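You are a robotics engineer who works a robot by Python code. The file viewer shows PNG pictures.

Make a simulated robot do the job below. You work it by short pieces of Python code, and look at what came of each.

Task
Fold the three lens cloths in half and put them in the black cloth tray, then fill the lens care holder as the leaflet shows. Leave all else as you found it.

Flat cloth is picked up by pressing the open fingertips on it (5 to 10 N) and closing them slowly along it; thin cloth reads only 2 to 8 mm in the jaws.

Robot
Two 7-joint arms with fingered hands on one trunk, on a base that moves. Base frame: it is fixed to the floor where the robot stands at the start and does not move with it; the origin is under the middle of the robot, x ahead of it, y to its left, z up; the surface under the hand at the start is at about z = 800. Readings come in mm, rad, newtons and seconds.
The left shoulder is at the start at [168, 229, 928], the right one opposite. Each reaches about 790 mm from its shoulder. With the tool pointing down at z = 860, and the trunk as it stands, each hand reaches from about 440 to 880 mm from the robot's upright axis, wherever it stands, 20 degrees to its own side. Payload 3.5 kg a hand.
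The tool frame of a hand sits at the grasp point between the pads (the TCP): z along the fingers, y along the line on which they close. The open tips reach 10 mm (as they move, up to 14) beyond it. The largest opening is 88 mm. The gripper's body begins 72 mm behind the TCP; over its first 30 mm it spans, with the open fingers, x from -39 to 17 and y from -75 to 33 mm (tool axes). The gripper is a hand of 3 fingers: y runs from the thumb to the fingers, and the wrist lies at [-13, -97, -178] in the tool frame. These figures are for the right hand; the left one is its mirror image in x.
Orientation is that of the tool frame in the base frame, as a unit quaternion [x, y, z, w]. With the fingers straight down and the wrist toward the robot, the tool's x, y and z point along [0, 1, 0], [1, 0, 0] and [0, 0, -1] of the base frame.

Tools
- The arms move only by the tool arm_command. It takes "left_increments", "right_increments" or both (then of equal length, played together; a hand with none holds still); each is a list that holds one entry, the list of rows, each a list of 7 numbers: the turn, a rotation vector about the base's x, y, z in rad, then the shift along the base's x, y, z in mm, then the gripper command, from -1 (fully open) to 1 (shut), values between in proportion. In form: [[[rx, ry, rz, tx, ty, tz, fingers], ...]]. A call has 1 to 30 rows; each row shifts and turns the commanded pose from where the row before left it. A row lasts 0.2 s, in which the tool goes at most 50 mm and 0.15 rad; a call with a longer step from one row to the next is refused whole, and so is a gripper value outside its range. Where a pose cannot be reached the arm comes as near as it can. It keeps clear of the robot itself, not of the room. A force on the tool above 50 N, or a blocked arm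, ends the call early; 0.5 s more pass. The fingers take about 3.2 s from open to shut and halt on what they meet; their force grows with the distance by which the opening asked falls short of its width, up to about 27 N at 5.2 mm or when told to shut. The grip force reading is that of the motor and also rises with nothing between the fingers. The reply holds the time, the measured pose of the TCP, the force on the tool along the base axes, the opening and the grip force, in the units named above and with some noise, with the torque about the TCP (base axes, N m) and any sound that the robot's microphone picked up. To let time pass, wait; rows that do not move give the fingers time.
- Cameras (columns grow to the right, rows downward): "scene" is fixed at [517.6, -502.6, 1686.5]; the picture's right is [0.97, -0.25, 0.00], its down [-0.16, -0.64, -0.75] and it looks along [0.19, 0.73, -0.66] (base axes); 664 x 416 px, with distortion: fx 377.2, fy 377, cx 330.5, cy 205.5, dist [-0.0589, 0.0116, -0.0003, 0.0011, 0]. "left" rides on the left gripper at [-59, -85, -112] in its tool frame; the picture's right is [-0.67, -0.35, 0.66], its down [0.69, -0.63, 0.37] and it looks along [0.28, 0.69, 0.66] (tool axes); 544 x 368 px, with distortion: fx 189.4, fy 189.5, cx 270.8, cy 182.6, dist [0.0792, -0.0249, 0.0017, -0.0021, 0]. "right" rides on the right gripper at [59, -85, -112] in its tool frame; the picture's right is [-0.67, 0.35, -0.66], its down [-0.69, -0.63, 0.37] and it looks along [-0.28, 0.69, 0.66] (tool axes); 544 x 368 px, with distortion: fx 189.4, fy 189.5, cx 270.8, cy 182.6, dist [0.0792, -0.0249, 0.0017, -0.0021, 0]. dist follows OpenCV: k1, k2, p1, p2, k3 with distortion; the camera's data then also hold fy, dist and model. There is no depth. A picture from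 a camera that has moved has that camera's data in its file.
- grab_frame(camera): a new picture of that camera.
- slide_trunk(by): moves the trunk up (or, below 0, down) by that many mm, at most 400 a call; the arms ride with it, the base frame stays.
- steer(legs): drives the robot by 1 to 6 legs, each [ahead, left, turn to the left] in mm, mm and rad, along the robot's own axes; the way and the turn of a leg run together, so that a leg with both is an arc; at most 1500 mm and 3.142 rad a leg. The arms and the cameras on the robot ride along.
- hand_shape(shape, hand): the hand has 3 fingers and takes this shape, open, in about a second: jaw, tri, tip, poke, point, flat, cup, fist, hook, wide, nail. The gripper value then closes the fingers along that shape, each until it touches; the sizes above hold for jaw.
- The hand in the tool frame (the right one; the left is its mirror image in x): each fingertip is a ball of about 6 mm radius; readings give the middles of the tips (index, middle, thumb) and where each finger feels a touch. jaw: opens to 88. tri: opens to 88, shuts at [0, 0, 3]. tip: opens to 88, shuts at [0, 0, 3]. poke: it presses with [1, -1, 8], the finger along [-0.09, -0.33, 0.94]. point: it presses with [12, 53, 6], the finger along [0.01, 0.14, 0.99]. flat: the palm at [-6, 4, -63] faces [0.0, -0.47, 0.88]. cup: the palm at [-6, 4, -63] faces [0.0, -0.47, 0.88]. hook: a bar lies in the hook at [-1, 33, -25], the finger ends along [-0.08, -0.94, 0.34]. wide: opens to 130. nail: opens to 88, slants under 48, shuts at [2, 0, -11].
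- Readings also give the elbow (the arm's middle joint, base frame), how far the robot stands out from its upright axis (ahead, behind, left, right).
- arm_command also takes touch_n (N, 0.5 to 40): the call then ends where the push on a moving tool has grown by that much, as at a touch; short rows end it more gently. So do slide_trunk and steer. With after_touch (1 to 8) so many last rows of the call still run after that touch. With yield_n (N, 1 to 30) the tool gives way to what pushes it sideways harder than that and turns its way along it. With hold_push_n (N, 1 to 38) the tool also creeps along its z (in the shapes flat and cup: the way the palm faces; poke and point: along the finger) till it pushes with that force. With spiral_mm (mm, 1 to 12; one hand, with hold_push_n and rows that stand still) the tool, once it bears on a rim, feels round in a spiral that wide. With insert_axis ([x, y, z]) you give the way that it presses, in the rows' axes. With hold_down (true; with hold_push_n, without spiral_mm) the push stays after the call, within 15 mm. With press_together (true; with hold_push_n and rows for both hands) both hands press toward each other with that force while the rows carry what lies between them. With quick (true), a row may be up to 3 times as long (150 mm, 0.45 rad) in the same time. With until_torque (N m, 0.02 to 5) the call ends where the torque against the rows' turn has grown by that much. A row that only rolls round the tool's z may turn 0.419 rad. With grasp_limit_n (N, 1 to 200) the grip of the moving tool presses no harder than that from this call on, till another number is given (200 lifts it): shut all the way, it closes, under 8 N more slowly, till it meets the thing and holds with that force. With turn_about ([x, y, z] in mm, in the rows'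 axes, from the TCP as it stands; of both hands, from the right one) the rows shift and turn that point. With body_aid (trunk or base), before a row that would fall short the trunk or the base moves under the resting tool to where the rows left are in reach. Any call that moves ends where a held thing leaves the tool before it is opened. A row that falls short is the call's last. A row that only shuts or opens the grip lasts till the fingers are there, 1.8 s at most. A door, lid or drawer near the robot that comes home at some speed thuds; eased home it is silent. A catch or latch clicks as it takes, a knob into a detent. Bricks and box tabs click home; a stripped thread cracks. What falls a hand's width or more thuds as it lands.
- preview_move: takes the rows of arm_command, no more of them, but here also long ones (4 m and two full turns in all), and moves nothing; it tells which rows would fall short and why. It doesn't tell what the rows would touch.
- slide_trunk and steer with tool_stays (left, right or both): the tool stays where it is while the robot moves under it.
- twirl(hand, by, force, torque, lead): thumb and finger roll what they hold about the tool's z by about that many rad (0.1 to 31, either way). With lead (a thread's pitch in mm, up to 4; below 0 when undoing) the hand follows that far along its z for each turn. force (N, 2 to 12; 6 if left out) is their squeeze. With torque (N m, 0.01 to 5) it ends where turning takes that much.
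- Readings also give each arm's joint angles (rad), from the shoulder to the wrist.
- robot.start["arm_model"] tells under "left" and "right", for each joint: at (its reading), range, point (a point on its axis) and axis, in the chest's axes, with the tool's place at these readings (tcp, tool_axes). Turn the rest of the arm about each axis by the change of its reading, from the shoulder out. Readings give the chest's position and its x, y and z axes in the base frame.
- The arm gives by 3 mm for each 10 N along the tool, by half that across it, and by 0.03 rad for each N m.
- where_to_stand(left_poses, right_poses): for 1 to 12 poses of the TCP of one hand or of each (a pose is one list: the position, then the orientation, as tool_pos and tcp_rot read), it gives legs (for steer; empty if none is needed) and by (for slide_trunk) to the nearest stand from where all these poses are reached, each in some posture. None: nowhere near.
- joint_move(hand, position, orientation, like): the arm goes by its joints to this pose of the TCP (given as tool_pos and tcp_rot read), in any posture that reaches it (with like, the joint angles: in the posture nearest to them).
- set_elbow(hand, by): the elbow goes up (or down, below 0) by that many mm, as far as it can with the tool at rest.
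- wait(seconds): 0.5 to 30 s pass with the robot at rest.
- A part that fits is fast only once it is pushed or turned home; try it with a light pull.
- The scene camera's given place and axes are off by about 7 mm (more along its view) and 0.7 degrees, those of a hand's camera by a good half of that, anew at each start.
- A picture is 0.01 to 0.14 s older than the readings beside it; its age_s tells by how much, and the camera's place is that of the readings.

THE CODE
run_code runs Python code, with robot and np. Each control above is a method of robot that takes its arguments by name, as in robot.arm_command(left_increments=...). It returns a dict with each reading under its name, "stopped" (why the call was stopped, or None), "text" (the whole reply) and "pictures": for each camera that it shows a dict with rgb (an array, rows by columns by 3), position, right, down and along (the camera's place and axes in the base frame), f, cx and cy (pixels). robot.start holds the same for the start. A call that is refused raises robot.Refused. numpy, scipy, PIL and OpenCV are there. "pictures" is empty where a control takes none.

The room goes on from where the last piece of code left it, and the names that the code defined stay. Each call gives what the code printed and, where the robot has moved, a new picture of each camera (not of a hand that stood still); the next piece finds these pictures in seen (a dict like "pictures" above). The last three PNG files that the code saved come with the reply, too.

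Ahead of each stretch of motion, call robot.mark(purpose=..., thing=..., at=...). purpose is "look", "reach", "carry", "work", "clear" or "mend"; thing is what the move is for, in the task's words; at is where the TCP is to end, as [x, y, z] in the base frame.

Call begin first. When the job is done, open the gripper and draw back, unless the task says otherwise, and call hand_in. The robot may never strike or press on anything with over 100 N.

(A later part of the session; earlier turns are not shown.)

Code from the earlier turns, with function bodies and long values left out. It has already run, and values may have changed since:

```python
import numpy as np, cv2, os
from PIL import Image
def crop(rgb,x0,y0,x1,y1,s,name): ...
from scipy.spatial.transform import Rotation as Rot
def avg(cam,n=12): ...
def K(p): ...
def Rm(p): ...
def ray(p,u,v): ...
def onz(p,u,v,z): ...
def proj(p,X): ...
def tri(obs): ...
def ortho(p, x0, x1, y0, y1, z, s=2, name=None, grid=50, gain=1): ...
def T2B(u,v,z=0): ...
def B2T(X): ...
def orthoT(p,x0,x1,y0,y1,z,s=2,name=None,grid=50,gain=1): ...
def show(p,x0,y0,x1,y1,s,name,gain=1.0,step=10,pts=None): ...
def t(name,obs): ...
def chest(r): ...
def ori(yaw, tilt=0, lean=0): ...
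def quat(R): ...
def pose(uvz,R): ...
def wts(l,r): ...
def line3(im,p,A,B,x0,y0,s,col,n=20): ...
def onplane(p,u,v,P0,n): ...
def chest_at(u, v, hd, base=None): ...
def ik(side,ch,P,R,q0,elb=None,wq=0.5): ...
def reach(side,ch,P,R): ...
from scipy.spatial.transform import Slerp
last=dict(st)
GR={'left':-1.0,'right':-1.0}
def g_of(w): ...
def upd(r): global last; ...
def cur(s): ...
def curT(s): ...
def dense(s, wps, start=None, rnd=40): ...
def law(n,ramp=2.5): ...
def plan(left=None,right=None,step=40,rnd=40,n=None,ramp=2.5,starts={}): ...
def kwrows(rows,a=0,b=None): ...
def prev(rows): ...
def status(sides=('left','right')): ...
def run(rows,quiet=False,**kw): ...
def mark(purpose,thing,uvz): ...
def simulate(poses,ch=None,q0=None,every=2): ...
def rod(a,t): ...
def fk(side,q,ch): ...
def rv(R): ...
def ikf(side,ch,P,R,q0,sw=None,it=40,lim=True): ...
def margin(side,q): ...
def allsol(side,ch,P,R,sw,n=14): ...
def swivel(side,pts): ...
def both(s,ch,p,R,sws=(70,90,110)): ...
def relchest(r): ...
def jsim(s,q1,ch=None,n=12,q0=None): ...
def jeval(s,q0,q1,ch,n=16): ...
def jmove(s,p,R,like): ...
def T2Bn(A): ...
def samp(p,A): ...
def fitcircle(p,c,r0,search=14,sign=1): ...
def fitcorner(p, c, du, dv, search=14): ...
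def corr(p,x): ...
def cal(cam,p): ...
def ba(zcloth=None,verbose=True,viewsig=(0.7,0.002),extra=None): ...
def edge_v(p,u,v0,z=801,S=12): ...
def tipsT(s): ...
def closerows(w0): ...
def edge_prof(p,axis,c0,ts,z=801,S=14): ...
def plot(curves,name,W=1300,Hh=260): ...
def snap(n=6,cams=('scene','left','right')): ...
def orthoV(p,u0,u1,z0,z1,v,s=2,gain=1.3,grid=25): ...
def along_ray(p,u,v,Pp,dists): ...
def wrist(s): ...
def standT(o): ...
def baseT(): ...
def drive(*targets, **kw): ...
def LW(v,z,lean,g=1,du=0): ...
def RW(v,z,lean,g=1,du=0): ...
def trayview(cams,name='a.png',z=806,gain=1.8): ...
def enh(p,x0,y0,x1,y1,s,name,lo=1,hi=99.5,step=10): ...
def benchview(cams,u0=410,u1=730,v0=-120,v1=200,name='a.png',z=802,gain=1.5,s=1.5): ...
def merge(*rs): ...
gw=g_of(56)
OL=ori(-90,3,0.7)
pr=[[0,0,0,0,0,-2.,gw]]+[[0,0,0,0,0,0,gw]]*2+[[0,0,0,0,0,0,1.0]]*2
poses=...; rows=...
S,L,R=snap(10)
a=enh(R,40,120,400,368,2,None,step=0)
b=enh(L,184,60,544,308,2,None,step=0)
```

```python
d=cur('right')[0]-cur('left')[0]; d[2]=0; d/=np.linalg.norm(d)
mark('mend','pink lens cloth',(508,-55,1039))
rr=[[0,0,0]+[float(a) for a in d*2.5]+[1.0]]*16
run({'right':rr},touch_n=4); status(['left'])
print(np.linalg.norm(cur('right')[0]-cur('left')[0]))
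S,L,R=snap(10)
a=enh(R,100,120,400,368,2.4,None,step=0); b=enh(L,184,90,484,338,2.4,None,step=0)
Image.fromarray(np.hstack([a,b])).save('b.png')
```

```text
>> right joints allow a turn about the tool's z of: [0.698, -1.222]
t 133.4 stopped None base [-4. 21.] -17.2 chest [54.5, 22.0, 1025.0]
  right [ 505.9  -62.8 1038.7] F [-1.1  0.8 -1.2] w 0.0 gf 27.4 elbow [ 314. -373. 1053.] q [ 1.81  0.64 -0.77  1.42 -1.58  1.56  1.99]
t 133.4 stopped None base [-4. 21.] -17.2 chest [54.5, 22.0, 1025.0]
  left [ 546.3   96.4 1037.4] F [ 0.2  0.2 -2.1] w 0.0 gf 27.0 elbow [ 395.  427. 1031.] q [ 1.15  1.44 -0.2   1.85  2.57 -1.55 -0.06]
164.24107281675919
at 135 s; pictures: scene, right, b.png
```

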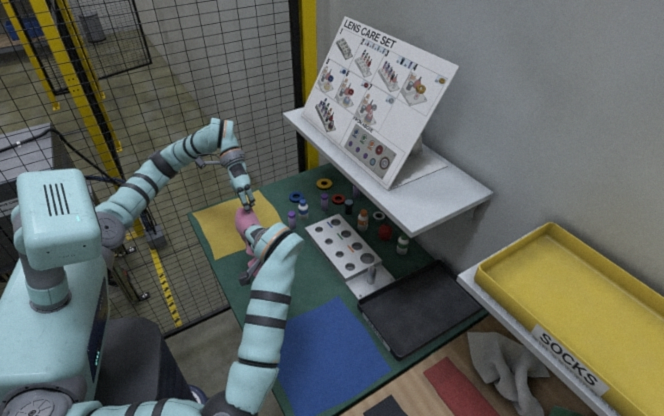

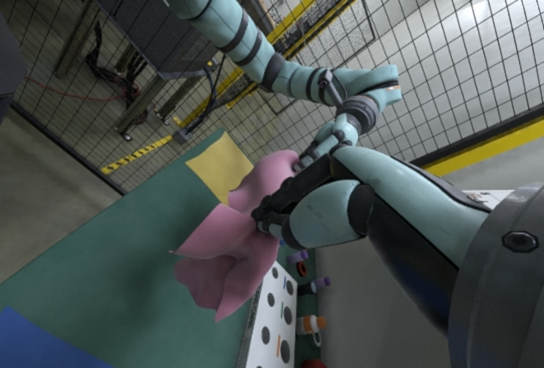

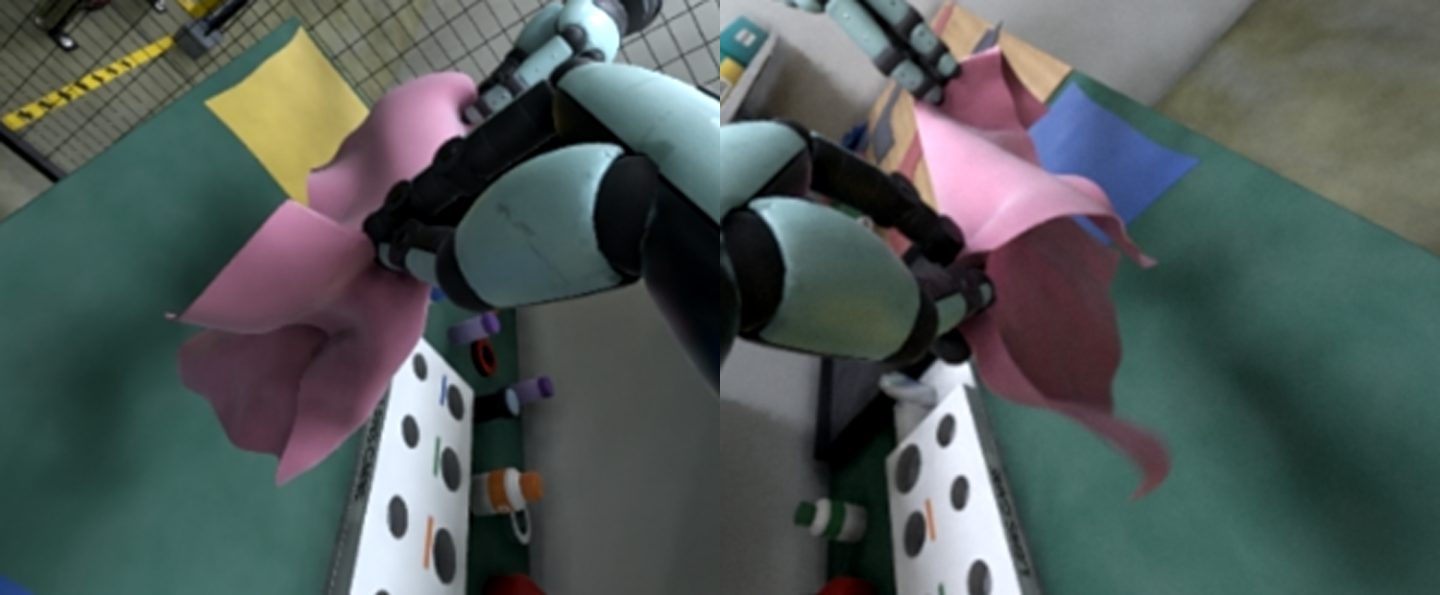

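```python
rr=[[0,0,0]+[float(a) for a in d*2.2]+[1.0]]*12
run({'right':rr},touch_n=3.5); status(['left'])
print(np.linalg.norm(cur('right')[0]-cur('left')[0]))
S,L,R=snap(10)
a=enh(R,100,120,400,368,2.4,None,step=20); b=enh(L,184,70,484,318,2.4,None,step=20)
Image.fromarray(np.hstack([a,b])).save('b.png')
enh(S,200,180,330,310,7,'a.png')
```

```text
>> right joints allow a turn about the tool's z of: [0.698, -1.222] | stopped in row 9 (right hand): the force on the tool changed by as much as was asked; the commanded pose now lies on the row's line, as far along as the tool got
STOPPED stopped in row 9 (right hand): the force on the tool changed by as much as was asked; the commanded pose now lies on the row's line, as far along as the tool got
t 137.4 stopped stopped in row 9 (right hand): the force on the tool changed by as much as was asked; the commanded pose now lies on the row's line, as far along as the tool got base [-4. 21.] -17.2 chest [54.5, 21.9, 1025.0]
  right [ 501.5  -76.9 1038.8] F [-0.3  3.2 -1.9] w 0.0 gf 27.2 elbow [ 308. -384. 1051.] q [ 1.8   0.67 -0.76  1.45 -1.57  1.57  1.98]
t 137.4 stopped stopped in row 9 (right hand): the force on the tool changed by as much as was asked; the commanded pose now lies on the row's line, as far along as the tool got base [-4. 21.] -17.2 chest [54.5, 21.9, 1025.0]
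  left [ 546.1   95.3 1037.5] F [-0.2 -1.8 -2.1] w 0.0 gf 26.8 elbow [ 395.  426. 1031.] q [ 1.15  1.44 -0.2   1.86  2.57 -1.55 -0.05]
177.9127314162761
at 138 s; pictures: scene, right, b.png, a.png
```

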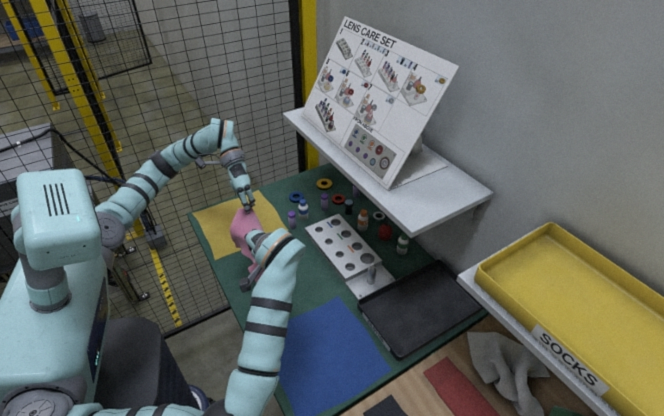

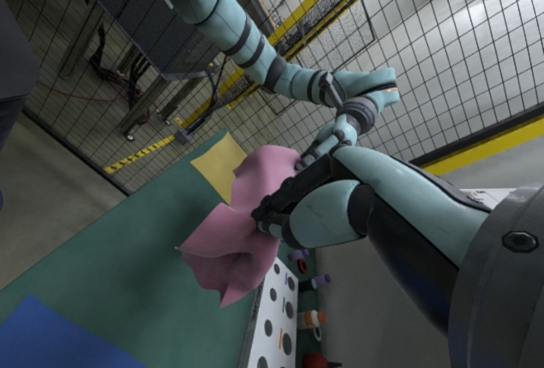

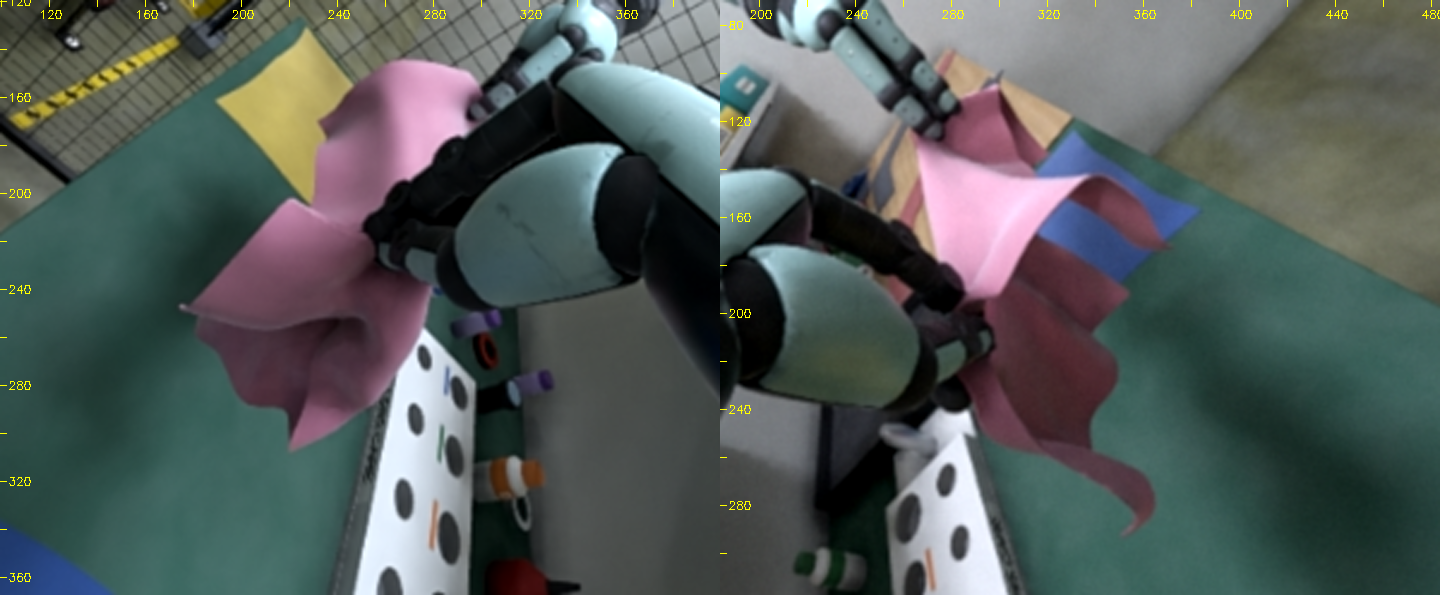

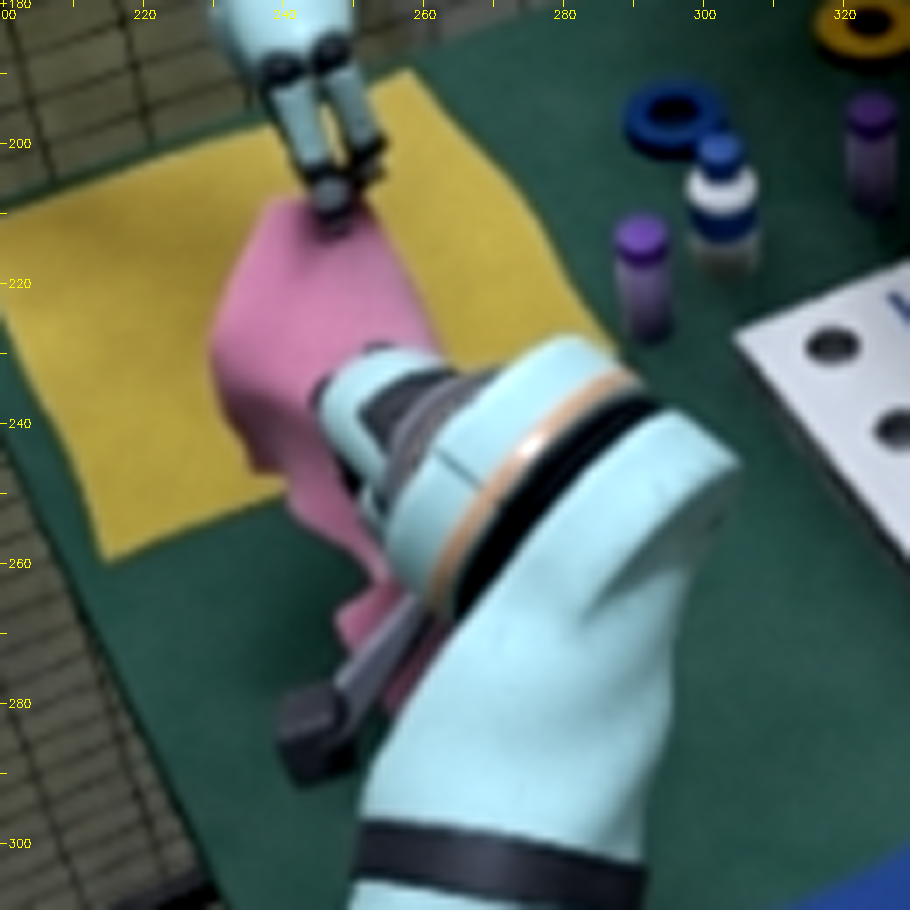

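```python
dd=np.array([0.5,0.866,0])*175
def pair(H,lean,tiltR=5,tiltL=5):
    H=np.array(H,float); return (tuple(H+dd),ori(-90,tiltL,lean),1),(tuple(H),ori(90,tiltR,lean),1)
W=[pair((400,-62,1035),10),pair((455,-90,1010),10),pair((530,-130,915),6,10),pair((600,-168,825),3,12)]
mark('mend','pink lens cloth',(600,-168,825))
def plan2(WL,WR_,step=20,rnd=25,n=None):
    # both hands share one timing along the waypoints
    (pl,Rl),(pr_,Rr)=cur('left'),cur('right')
    PL=np.array([pl]+[T2B(*w[0]) for w in WL]); PR=np.array([pr_]+[T2B(*w[0]) for w in WR_])
    QL=Rot.from_matrix(np.array([Rl]+[w[1] for w in WL])); QR=Rot.from_matrix(np.array([Rr]+[w[1] for w in WR_]))
    GL=[GR['left']]+[w[2] for w in WL]; GRr=[GR['right']]+[w[2] for w in WR_]
    Ls=[max(np.linalg.norm(PL[i+1]-PL[i]),np.linalg.norm(PR[i+1]-PR[i]),200*(QL[i+1]*QL[i].inv()).magnitude(),200*(QR[i+1]*QR[i].inv()).magnitude(),1e-3) for i in range(len(WL))]
    Sx=np.r_[0,np.cumsum(Ls)]
    def mk(Ps,Q,G):
        sl=Slerp(Sx,Q); lin=lambda x: np.array([np.interp(x,Sx,Ps[:,k]) for k in range(3)])
        def at(x):
            x=float(np.clip(x,0,Sx[-1])); p=lin(x)
            for i in range(1,len(Sx)-1):
                r=min(rnd,Ls[i-1]/2,Ls[i]/2)
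                if abs(x-Sx[i])<r:
                    tt=(x-Sx[i]+r)/(2*r); p=(1-tt)**2*lin(Sx[i]-r)+2*tt*(1-tt)*Ps[i]+tt*tt*lin(Sx[i]+r)
            return p,sl(x).as_matrix(),float(np.interp(x,Sx,G))
        return at
    if n is None:
        n=1
        while np.diff(np.r_[0,law(n)]).max()*Sx[-1]>step: n+=1
    rows={};poses={}
    for s,at in (('left',mk(PL,QL,GL)),('right',mk(PR,QR,GRr))):
        p0,r0,_=at(0); rr=[];pp=[]
        for f in law(n):
            p,r,g=at(f*Sx[-1]); rr.append([float(a) for a in list(Rot.from_matrix(r@r0.T).as_rotvec())+list(p-p0)+[g]]); pp.append((p,r)); p0,r0=p,r
        rows[s]=rr; poses[s]=pp
    return rows,poses
rows,poses=plan2([w[0] for w in W],[w[1] for w in W],step=20)
prev(rows)
print([round(np.linalg.norm(a[0]-b[0]),1) for a,b in zip(poses['left'],poses['right'])])
qq=simulate({'left':poses['left']},every=4)
```

```text
preview: 23 rows every row is in reach
left fingertips at the last pose, as now bent (base frame): [[658.0, 175.0, 822.0], [666.0, 200.0, 825.0], [656.0, 185.0, 824.0]]
right fingertips at the last pose, as now bent (base frame): [[618.0, 16.0, 821.0], [633.0, 22.0, 823.0], [625.0, 16.0, 824.0]]
[np.float64(177.4), np.float64(176.3), np.float64(175.2), np.float64(174.6), np.float64(174.5), np.float64(174.8), np.float64(175.0), np.float64(175.0), np.float64(175.0), np.float64(175.0), np.float64(175.0), np.float64(175.0), np.float64(175.0), np.float64(175.0), np.float64(175.0), np.float64(175.0), np.float64(175.0), np.float64(175.0), np.float64(175.0), np.float64(175.0), np.float64(175.0), np.float64(175.0), np.float64(175.0)]
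left 0 tcp [ 543.   95. 1037.] err 0.0 elb [ 397.  425. 1029.] wr [ 543.  233. 1186.] [ 1.16  1.43 -0.21  1.85  2.56 -1.56 -0.05]
left 4 tcp [ 501.   91. 1036.] err 0.0 elb [ 383.  437. 1044.] wr [ 500.  220. 1192.] [ 1.14  1.51 -0.19  2.01  2.56 -1.51  0.05]
left 8 tcp [ 534.   66. 1013.] err 0.0 elb [ 413.  409. 1025.] wr [ 532.  192. 1172.] [ 1.24  1.37 -0.32  1.93  2.43 -1.55  0.06]
left 12 tcp [583.  40. 959.] err 0.0 elb [437. 373. 993.] wr [ 581.  160. 1122.] [ 1.26  1.2  -0.44  1.77  2.27 -1.56 -0.03]
left 16 tcp [629.  15. 900.] err 0.0 elb [454. 332. 964.] wr [ 627.  128. 1068.] [ 1.27  1.03 -0.52  1.57  2.13 -1.55 -0.15]
left 20 tcp [676. -10. 840.] err 0.0 elb [465. 283. 942.] wr [ 673.   98. 1012.] [ 1.31  0.85 -0.58  1.29  2.01 -1.53 -0.33]
left 22 tcp [688. -16. 825.] err 0.0 elb [468. 268. 938.] wr [685.  90. 998.] [ 1.32  0.8  -0.59  1.19  1.99 -1.52 -0.39]
at 138 s; pictures: scene
```

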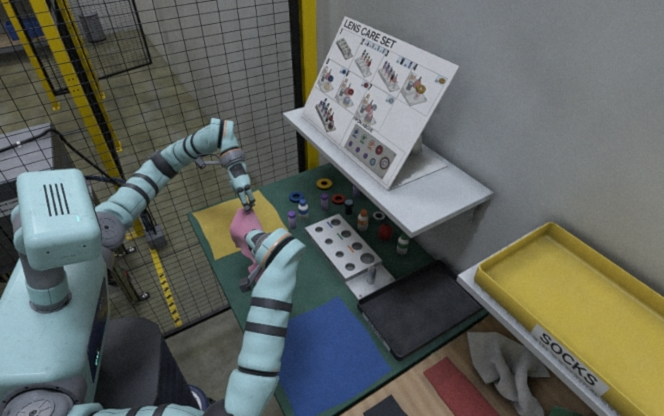

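```python
W=[pair((402,-100,1035),5),pair((457,-118,1010),5),pair((530,-145,915),4,10),pair((600,-172,825),3,12)]
rows,poses=plan2([w[0] for w in W],[w[1] for w in W],step=20)
prev(rows)
run(rows)
S,L,R=snap(10)
benchview([S,L,R],u0=390,v0=-260,v1=140,s=1.2)
```

```text
preview: 23 rows every row is in reach
left fingertips at the last pose, as now bent (base frame): [[659.0, 171.0, 821.0], [667.0, 196.0, 825.0], [657.0, 181.0, 824.0]]
right fingertips at the last pose, as now bent (base frame): [[619.0, 12.0, 821.0], [634.0, 18.0, 822.0], [626.0, 12.0, 824.0]]
   >> left joints allow a turn about the tool's z of: [0.698, -2.443] | right joints allow a turn about the tool's z of: [1.047, -0.698]
t 142.5 stopped None base [-4. 21.] -17.2 chest [55.4, 21.2, 1024.9]
  left [687.  -20.6 824.6] F [ 0.4 -1.   0.3] w 0.0 gf 27.4 elbow [467. 271. 940.] q [ 1.32  0.82 -0.6   1.23  1.98 -1.5  -0.37]
  right [ 599.8 -172.9  825.2] F [-0.1  1.9 -0.7] w 0.0 gf 26.9 elbow [ 305. -381.  979.] q [ 1.59  0.61 -0.99  1.1  -1.68  1.44  1.47]
at 143 s; pictures: scene, right, left, a.png
```

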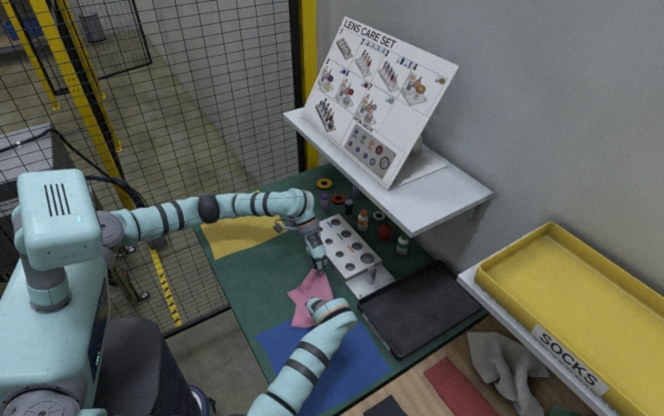

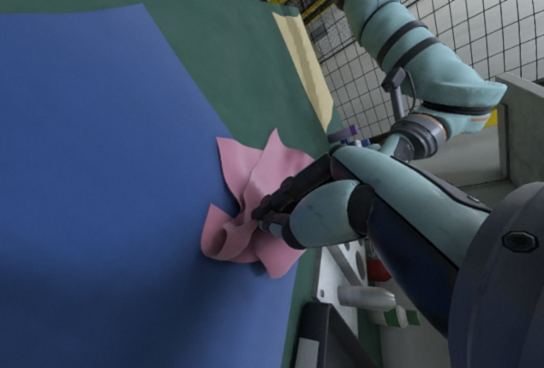

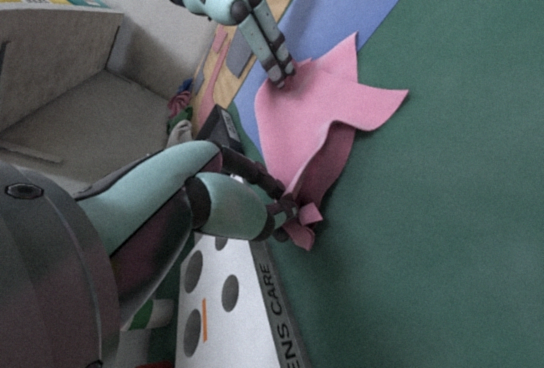

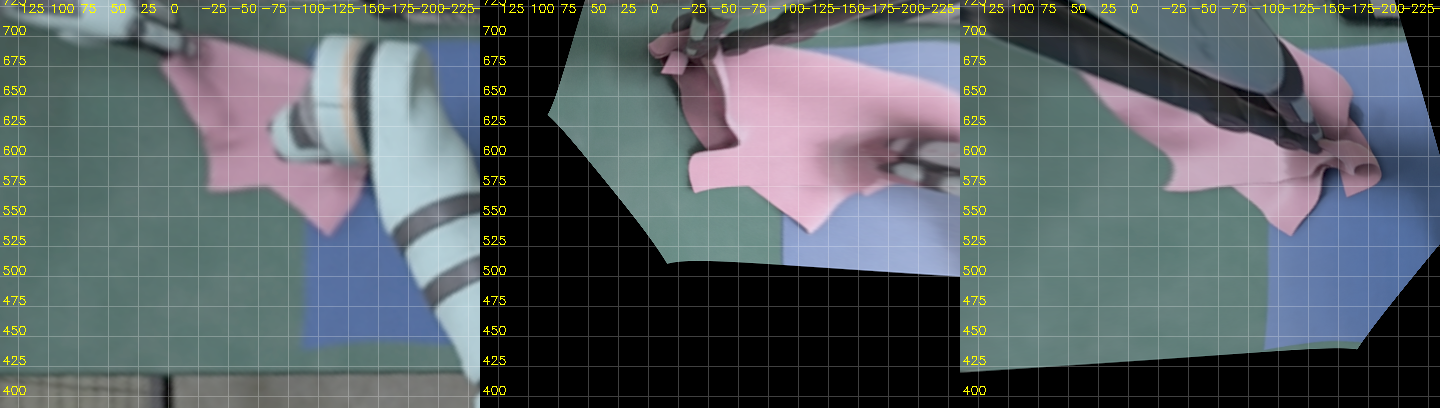

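```python
g3=g_of(44); OL=ori(-90,3,1)
mark('mend','pink lens cloth',(605,-15,868))
rows,poses=plan(left=[((684,-16,862),OL,g3),((612,-8,868),OL,g3)],step=22,rnd=20)
for x in rows['left']: x[6]=g3
rows['left']=[[0,0,0,0,0,0,g3]]+rows['left']
run(rows)
S,L,R=snap(10)
benchview([S,L,R],u0=500,u1=720,v0=-200,v1=40,s=2,z=805)
enh(L,200,60,460,320,4,'b.png')
enh(R,190,100,360,290,5,'c.png')
```

```text
>> left joints allow a turn about the tool's z of: [1.047, -2.094]
t 145.3 stopped None base [-4. 21.] -17.2 chest [55.0, 21.3, 1025.0]
  left [612.3  -7.7 867.8] F [ 2.1  0.2 -0.8] w 44.2 gf 0.0 elbow [458. 319. 960.] q [ 1.29  0.99 -0.62  1.62  2.05 -1.55 -0.04]
at 145 s; pictures: scene, left, a.png, b.png, c.png
```

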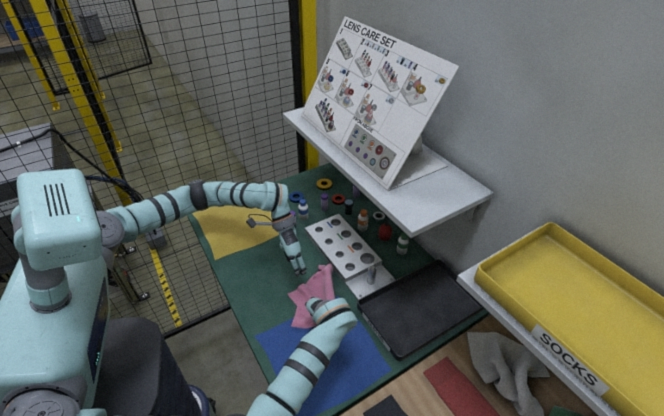

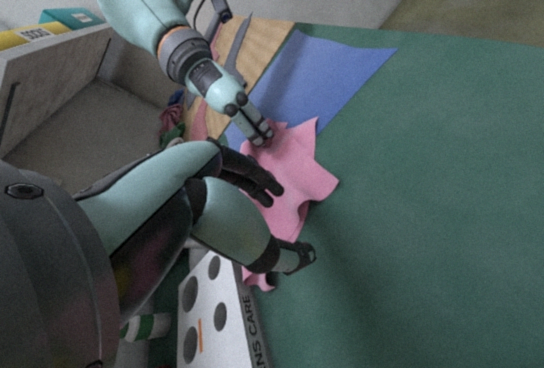

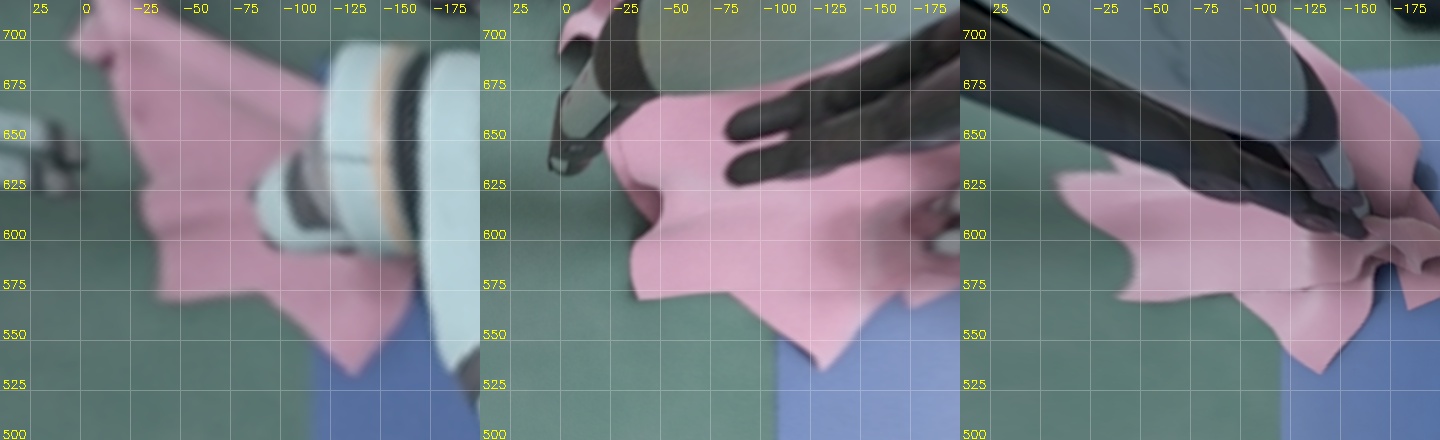

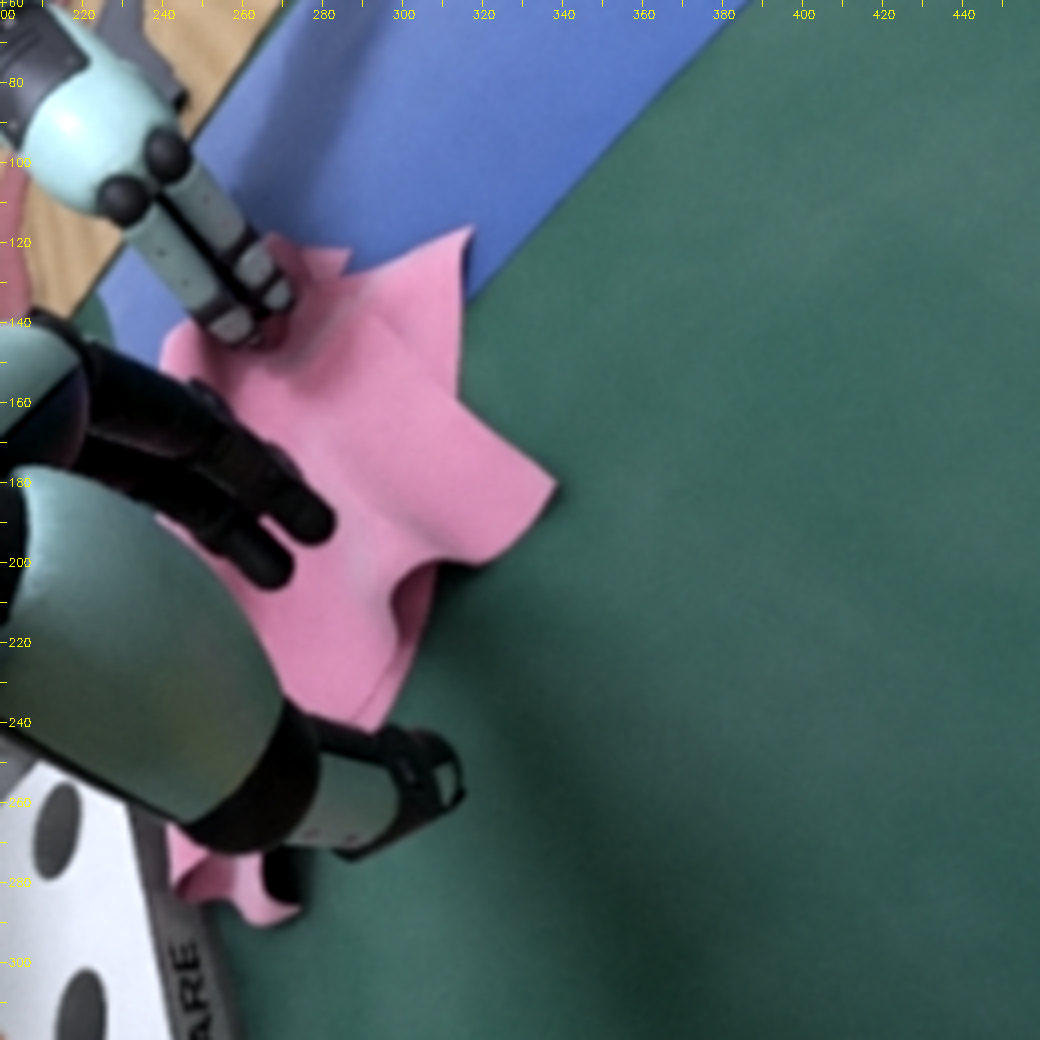

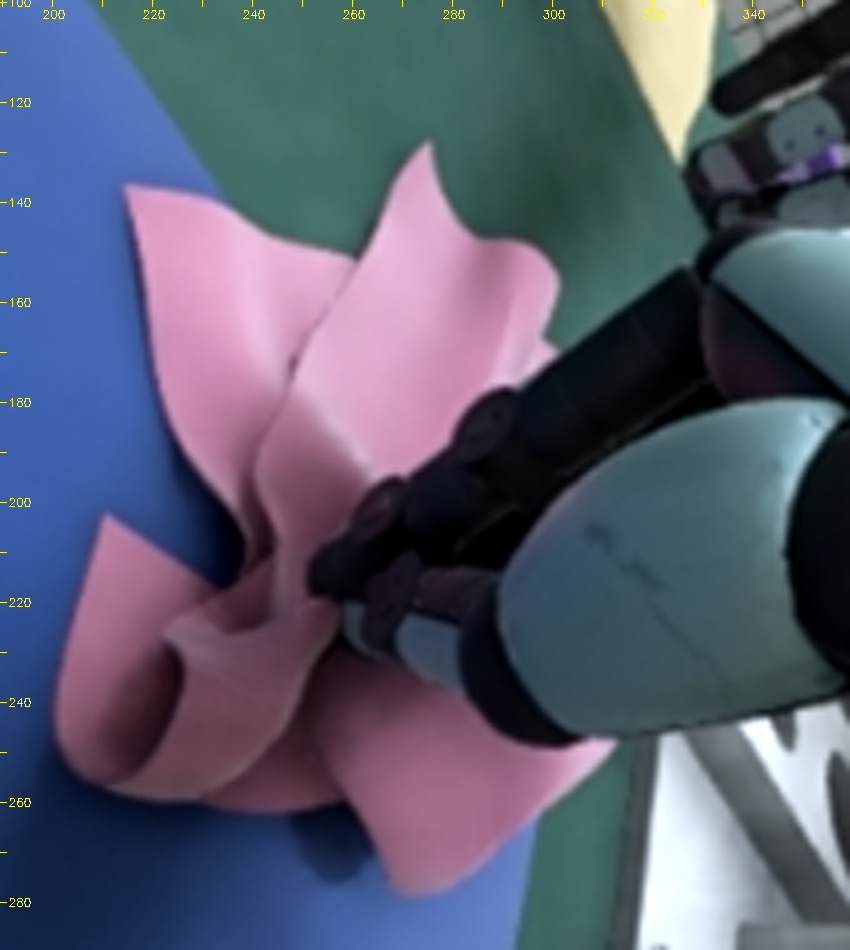

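```python
import inspect
status()
```

```text
t 145.3 stopped None base [-4. 21.] -17.2 chest [55.0, 21.3, 1025.0]
  left [612.3  -7.7 867.8] F [ 2.1  0.2 -0.8] w 44.2 gf 0.0 elbow [458. 319. 960.] q [ 1.29  0.99 -0.62  1.62  2.05 -1.55 -0.04]
  right [ 599.8 -173.3  825.4] F [-0.7 -0.3 -0.9] w 0.0 gf 26.6 elbow [ 305. -382.  979.] q [ 1.59  0.61 -0.99  1.1  -1.68  1.44  1.47]
at 145 s; pictures: none, as the robot has not moved
```

```python
S,L,R=snap(6)
show(S,0,0,664,416,2,'s.png',1.2,50)
Image.fromarray(np.hstack([show(L,0,0,544,368,1.6,None,1.3,50),show(R,0,0,544,368,1.6,None,1.3,50)])).save('h.png')
benchview([S,L,R],480,740,-240,60,'a.png',z=804,s=2)
```

```text
at 145 s; pictures: s.png, h.png, a.png
```

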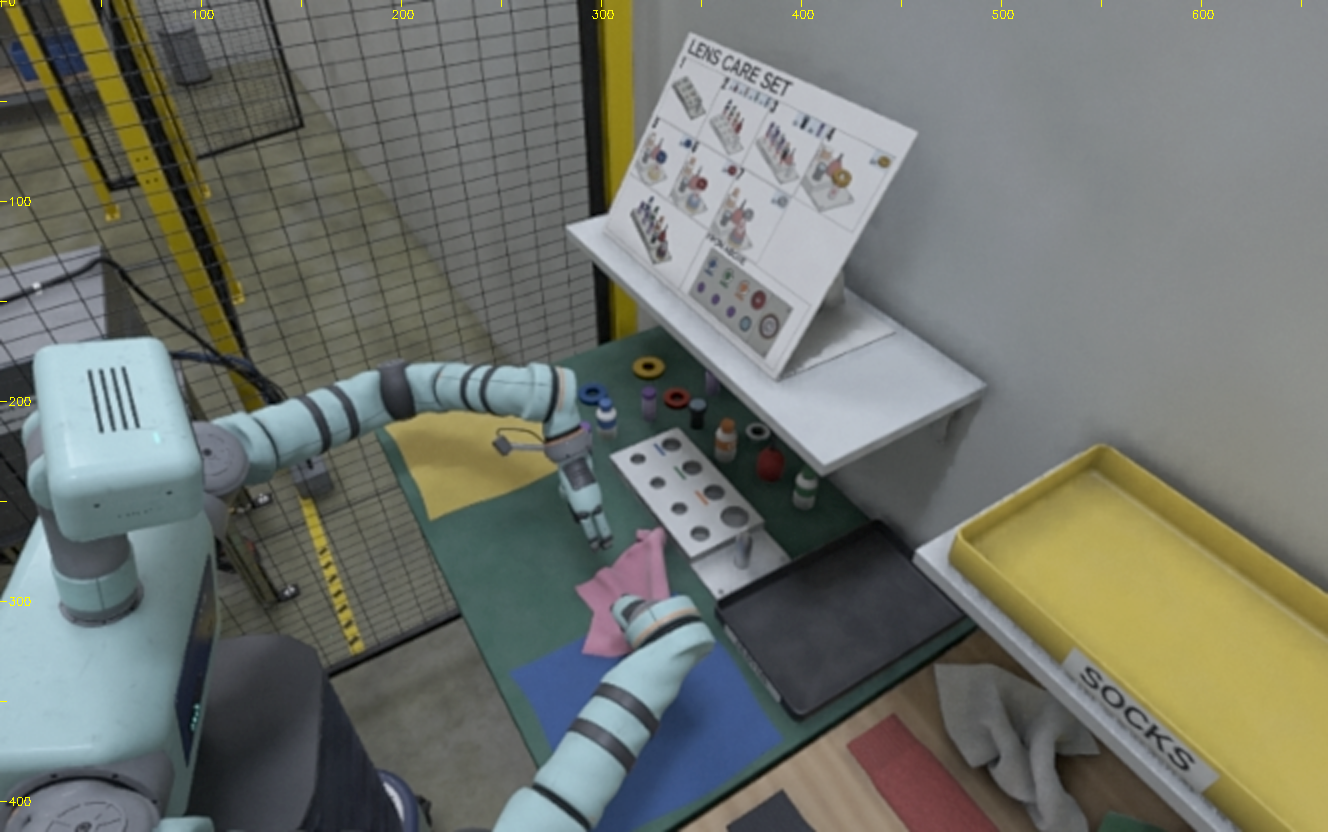

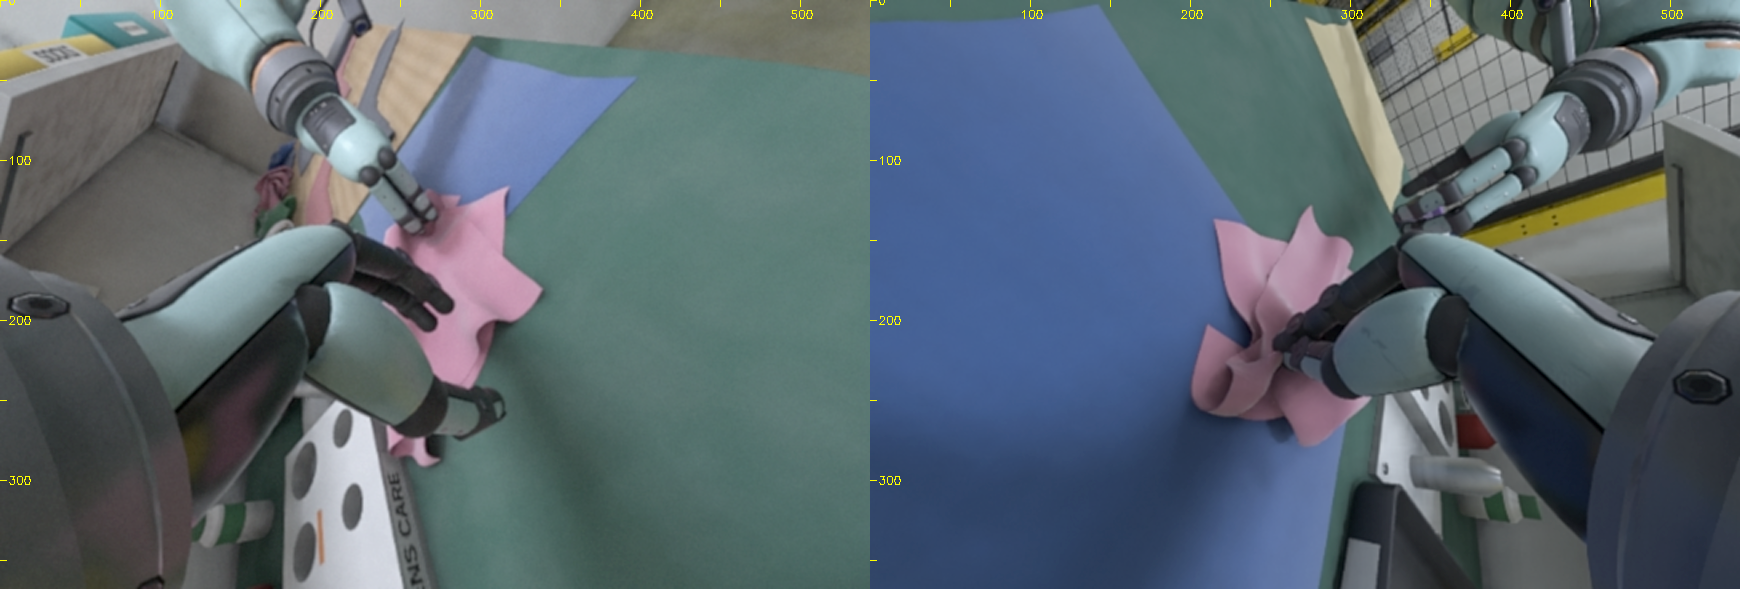

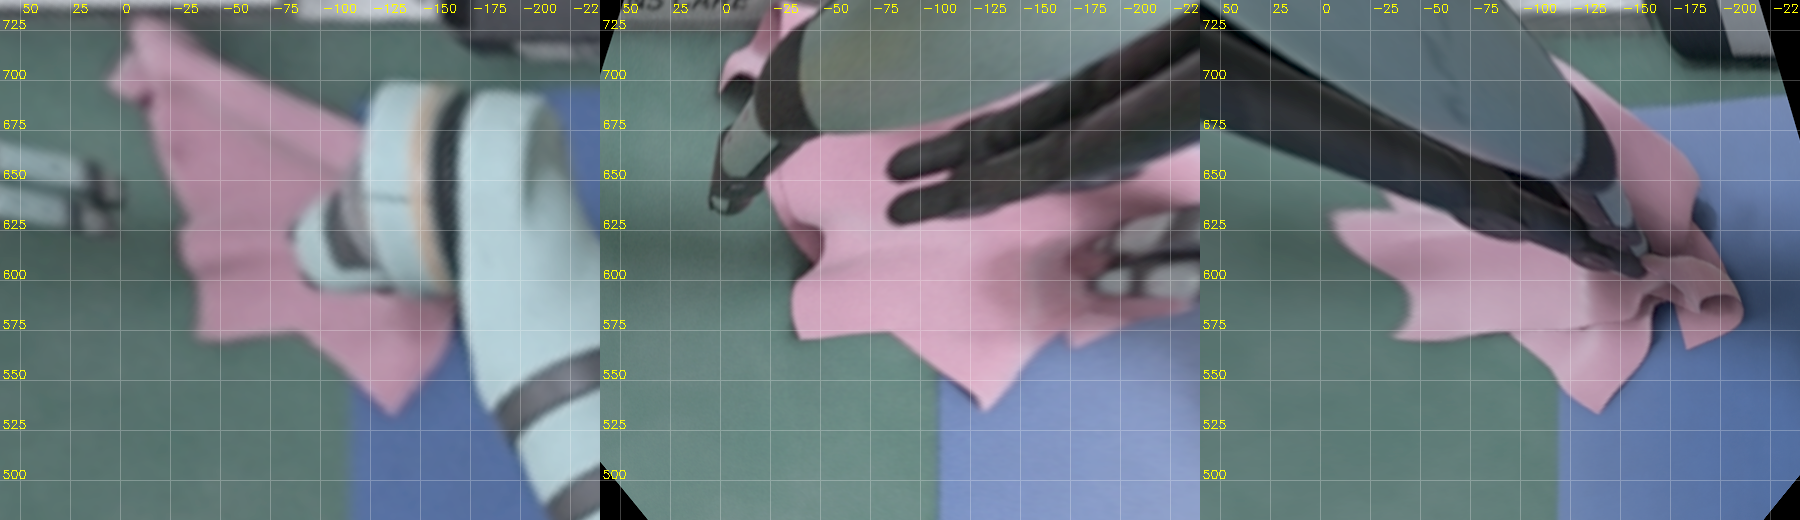

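```python
enh(L,220,100,360,300,5,'l.png'); enh(R,190,115,330,290,5,'r.png'); enh(S,275,250,365,340,8,'s.png')
```

```text
at 145 s; pictures: l.png, r.png, s.png
```

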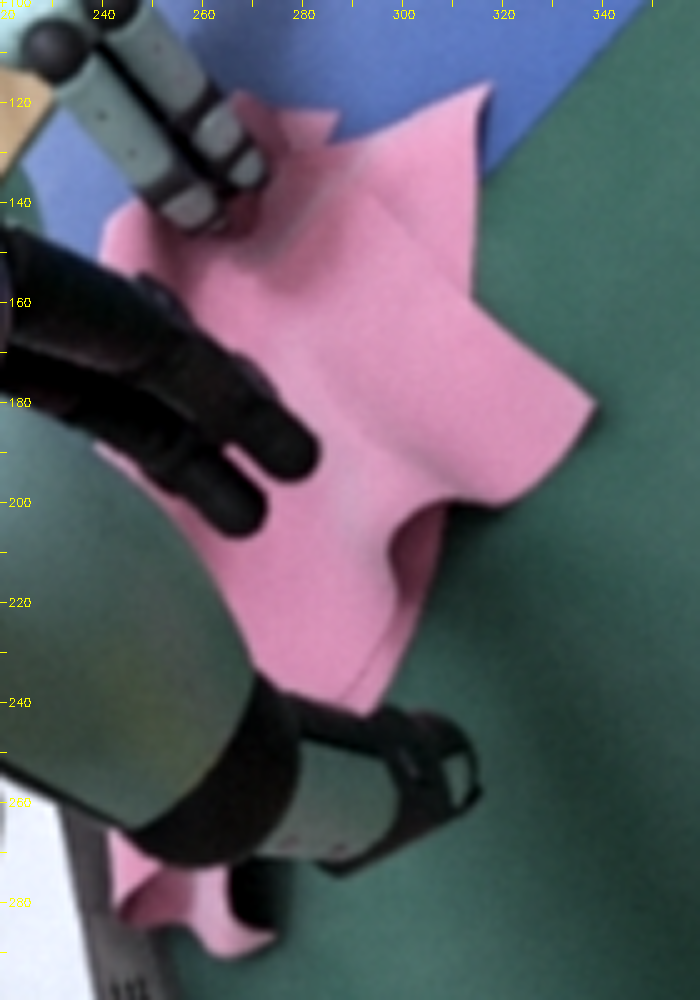

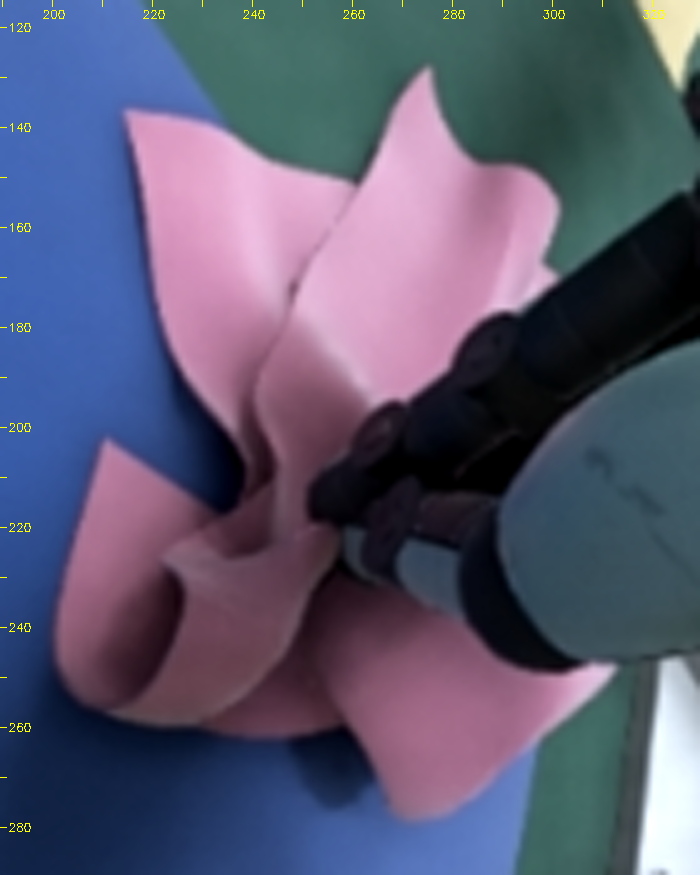

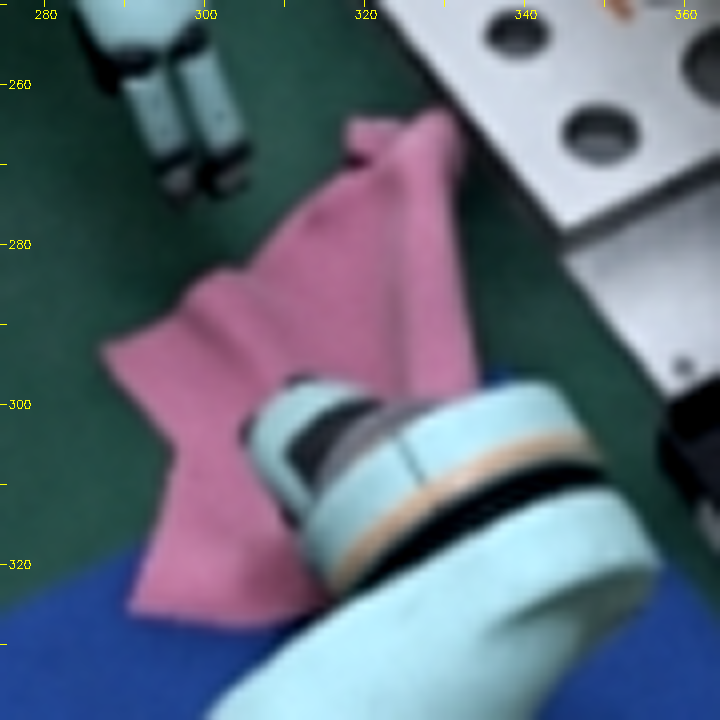

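```python
Rl=ori(-55,3,8)
thumb_t=np.array([0,-30.5,2.5])
pT=np.array([584,-51,808.5])-B2T(Rl@thumb_t)
print(pT, tipsT('left'))
rows,poses=plan(left=[((pT[0]+2,pT[1]+4,850),Rl,g_of(48)),((pT[0],pT[1],pT[2]+4),Rl,g_of(48))],step=22,rnd=25)
o=prev(rows)
# preview of the whole way on: lift, turn, lay
WL=[((580,-20,815),ori(-55,3,1),1),((640,-120,960),ori(-95,4,25),1),((660,-200,1045),ori(-110,4,31),1),((660,-120,1000),ori(-110,4,31),1),((660,40,850),ori(-110,4,15),1),((660,130,828),ori(-110,4,10),1)]
WRr=[((590,-133,825),ori(90,12,3),1),((540,-200,960),ori(70,8,25),1),((505,-200,1045),ori(60,5,31),1),((505,-120,1000),ori(60,5,31),1),((505,40,850),ori(60,5,15),1),((505,130,828),ori(60,5,10),1)]
r2,p2=plan2(WL,WRr,step=45)
o=prev(r2)
```

```text
[600.83615097 -75.65772259 815.21123961] [[607.15098681 -35.86775371 864.66380655]
 [621.35220939 -35.97656066 865.01514464]
 [612.1803222   20.93031865 864.54231056]]
preview: 13 rows every row is in reach
left fingertips at the last pose, as now bent (base frame): [[615.0, 86.0, 820.0], [624.0, 97.0, 820.0], [574.0, 124.0, 812.0]]
preview: 21 rows left hand would fall short: row 11 (row 11: the arm is stretched; short by 7.0 mm and 0.017 rad; another posture of the arm reaches the last pose; with body_aid the robot looks for a place from which the rows are in reach)
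left fingertips at the last pose, as now bent (base frame): [[585.0, 292.0, 830.0], [599.0, 292.0, 830.0], [593.0, 348.0, 820.0]]
right fingertips at the last pose, as now bent (base frame): [[439.0, 278.0, 825.0], [455.0, 275.0, 824.0], [445.0, 273.0, 827.0]]
at 145 s; pictures: scene
```

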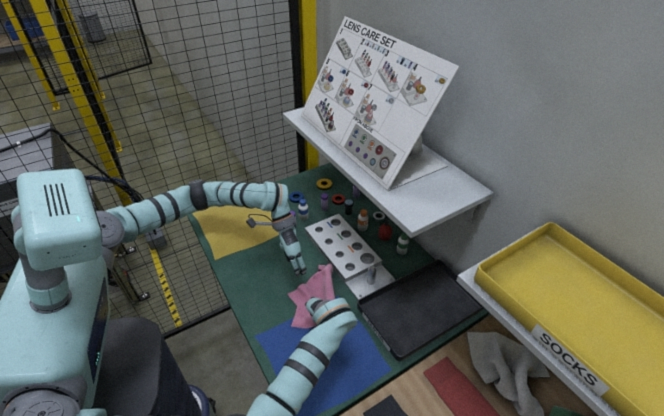

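```python
mark('mend','pink lens cloth: free its corner',pT)
r=run(rows)
S,L,R=snap(4)
print(tipsT('left'))
enh(L,220,100,380,300,4,'l.png'); enh(R,190,105,350,290,4,'r.png')
benchview([S,L,R],480,740,-240,60,'a.png',z=804,s=2)
```

```text
>> left joints allow a turn about the tool's z of: [4.538, -1.396]
t 148.3 stopped None base [-4. 21.] -17.2 chest [55.0, 21.1, 1025.0]
  left [600.5 -75.3 819.8] F [ 0.   0.  -0.3] w 47.5 gf 0.1 elbow [454. 296. 921.] q [ 1.22  0.87 -0.75  1.86  1.28 -1.34  0.82]
[[ 613.70358247 -103.62395276  819.88760488]
 [ 624.74690813  -95.37248662  820.71722211]
 [ 583.45911679  -51.26856014  813.56027058]]
at 148 s; pictures: scene, left, l.png, r.png, a.png
```

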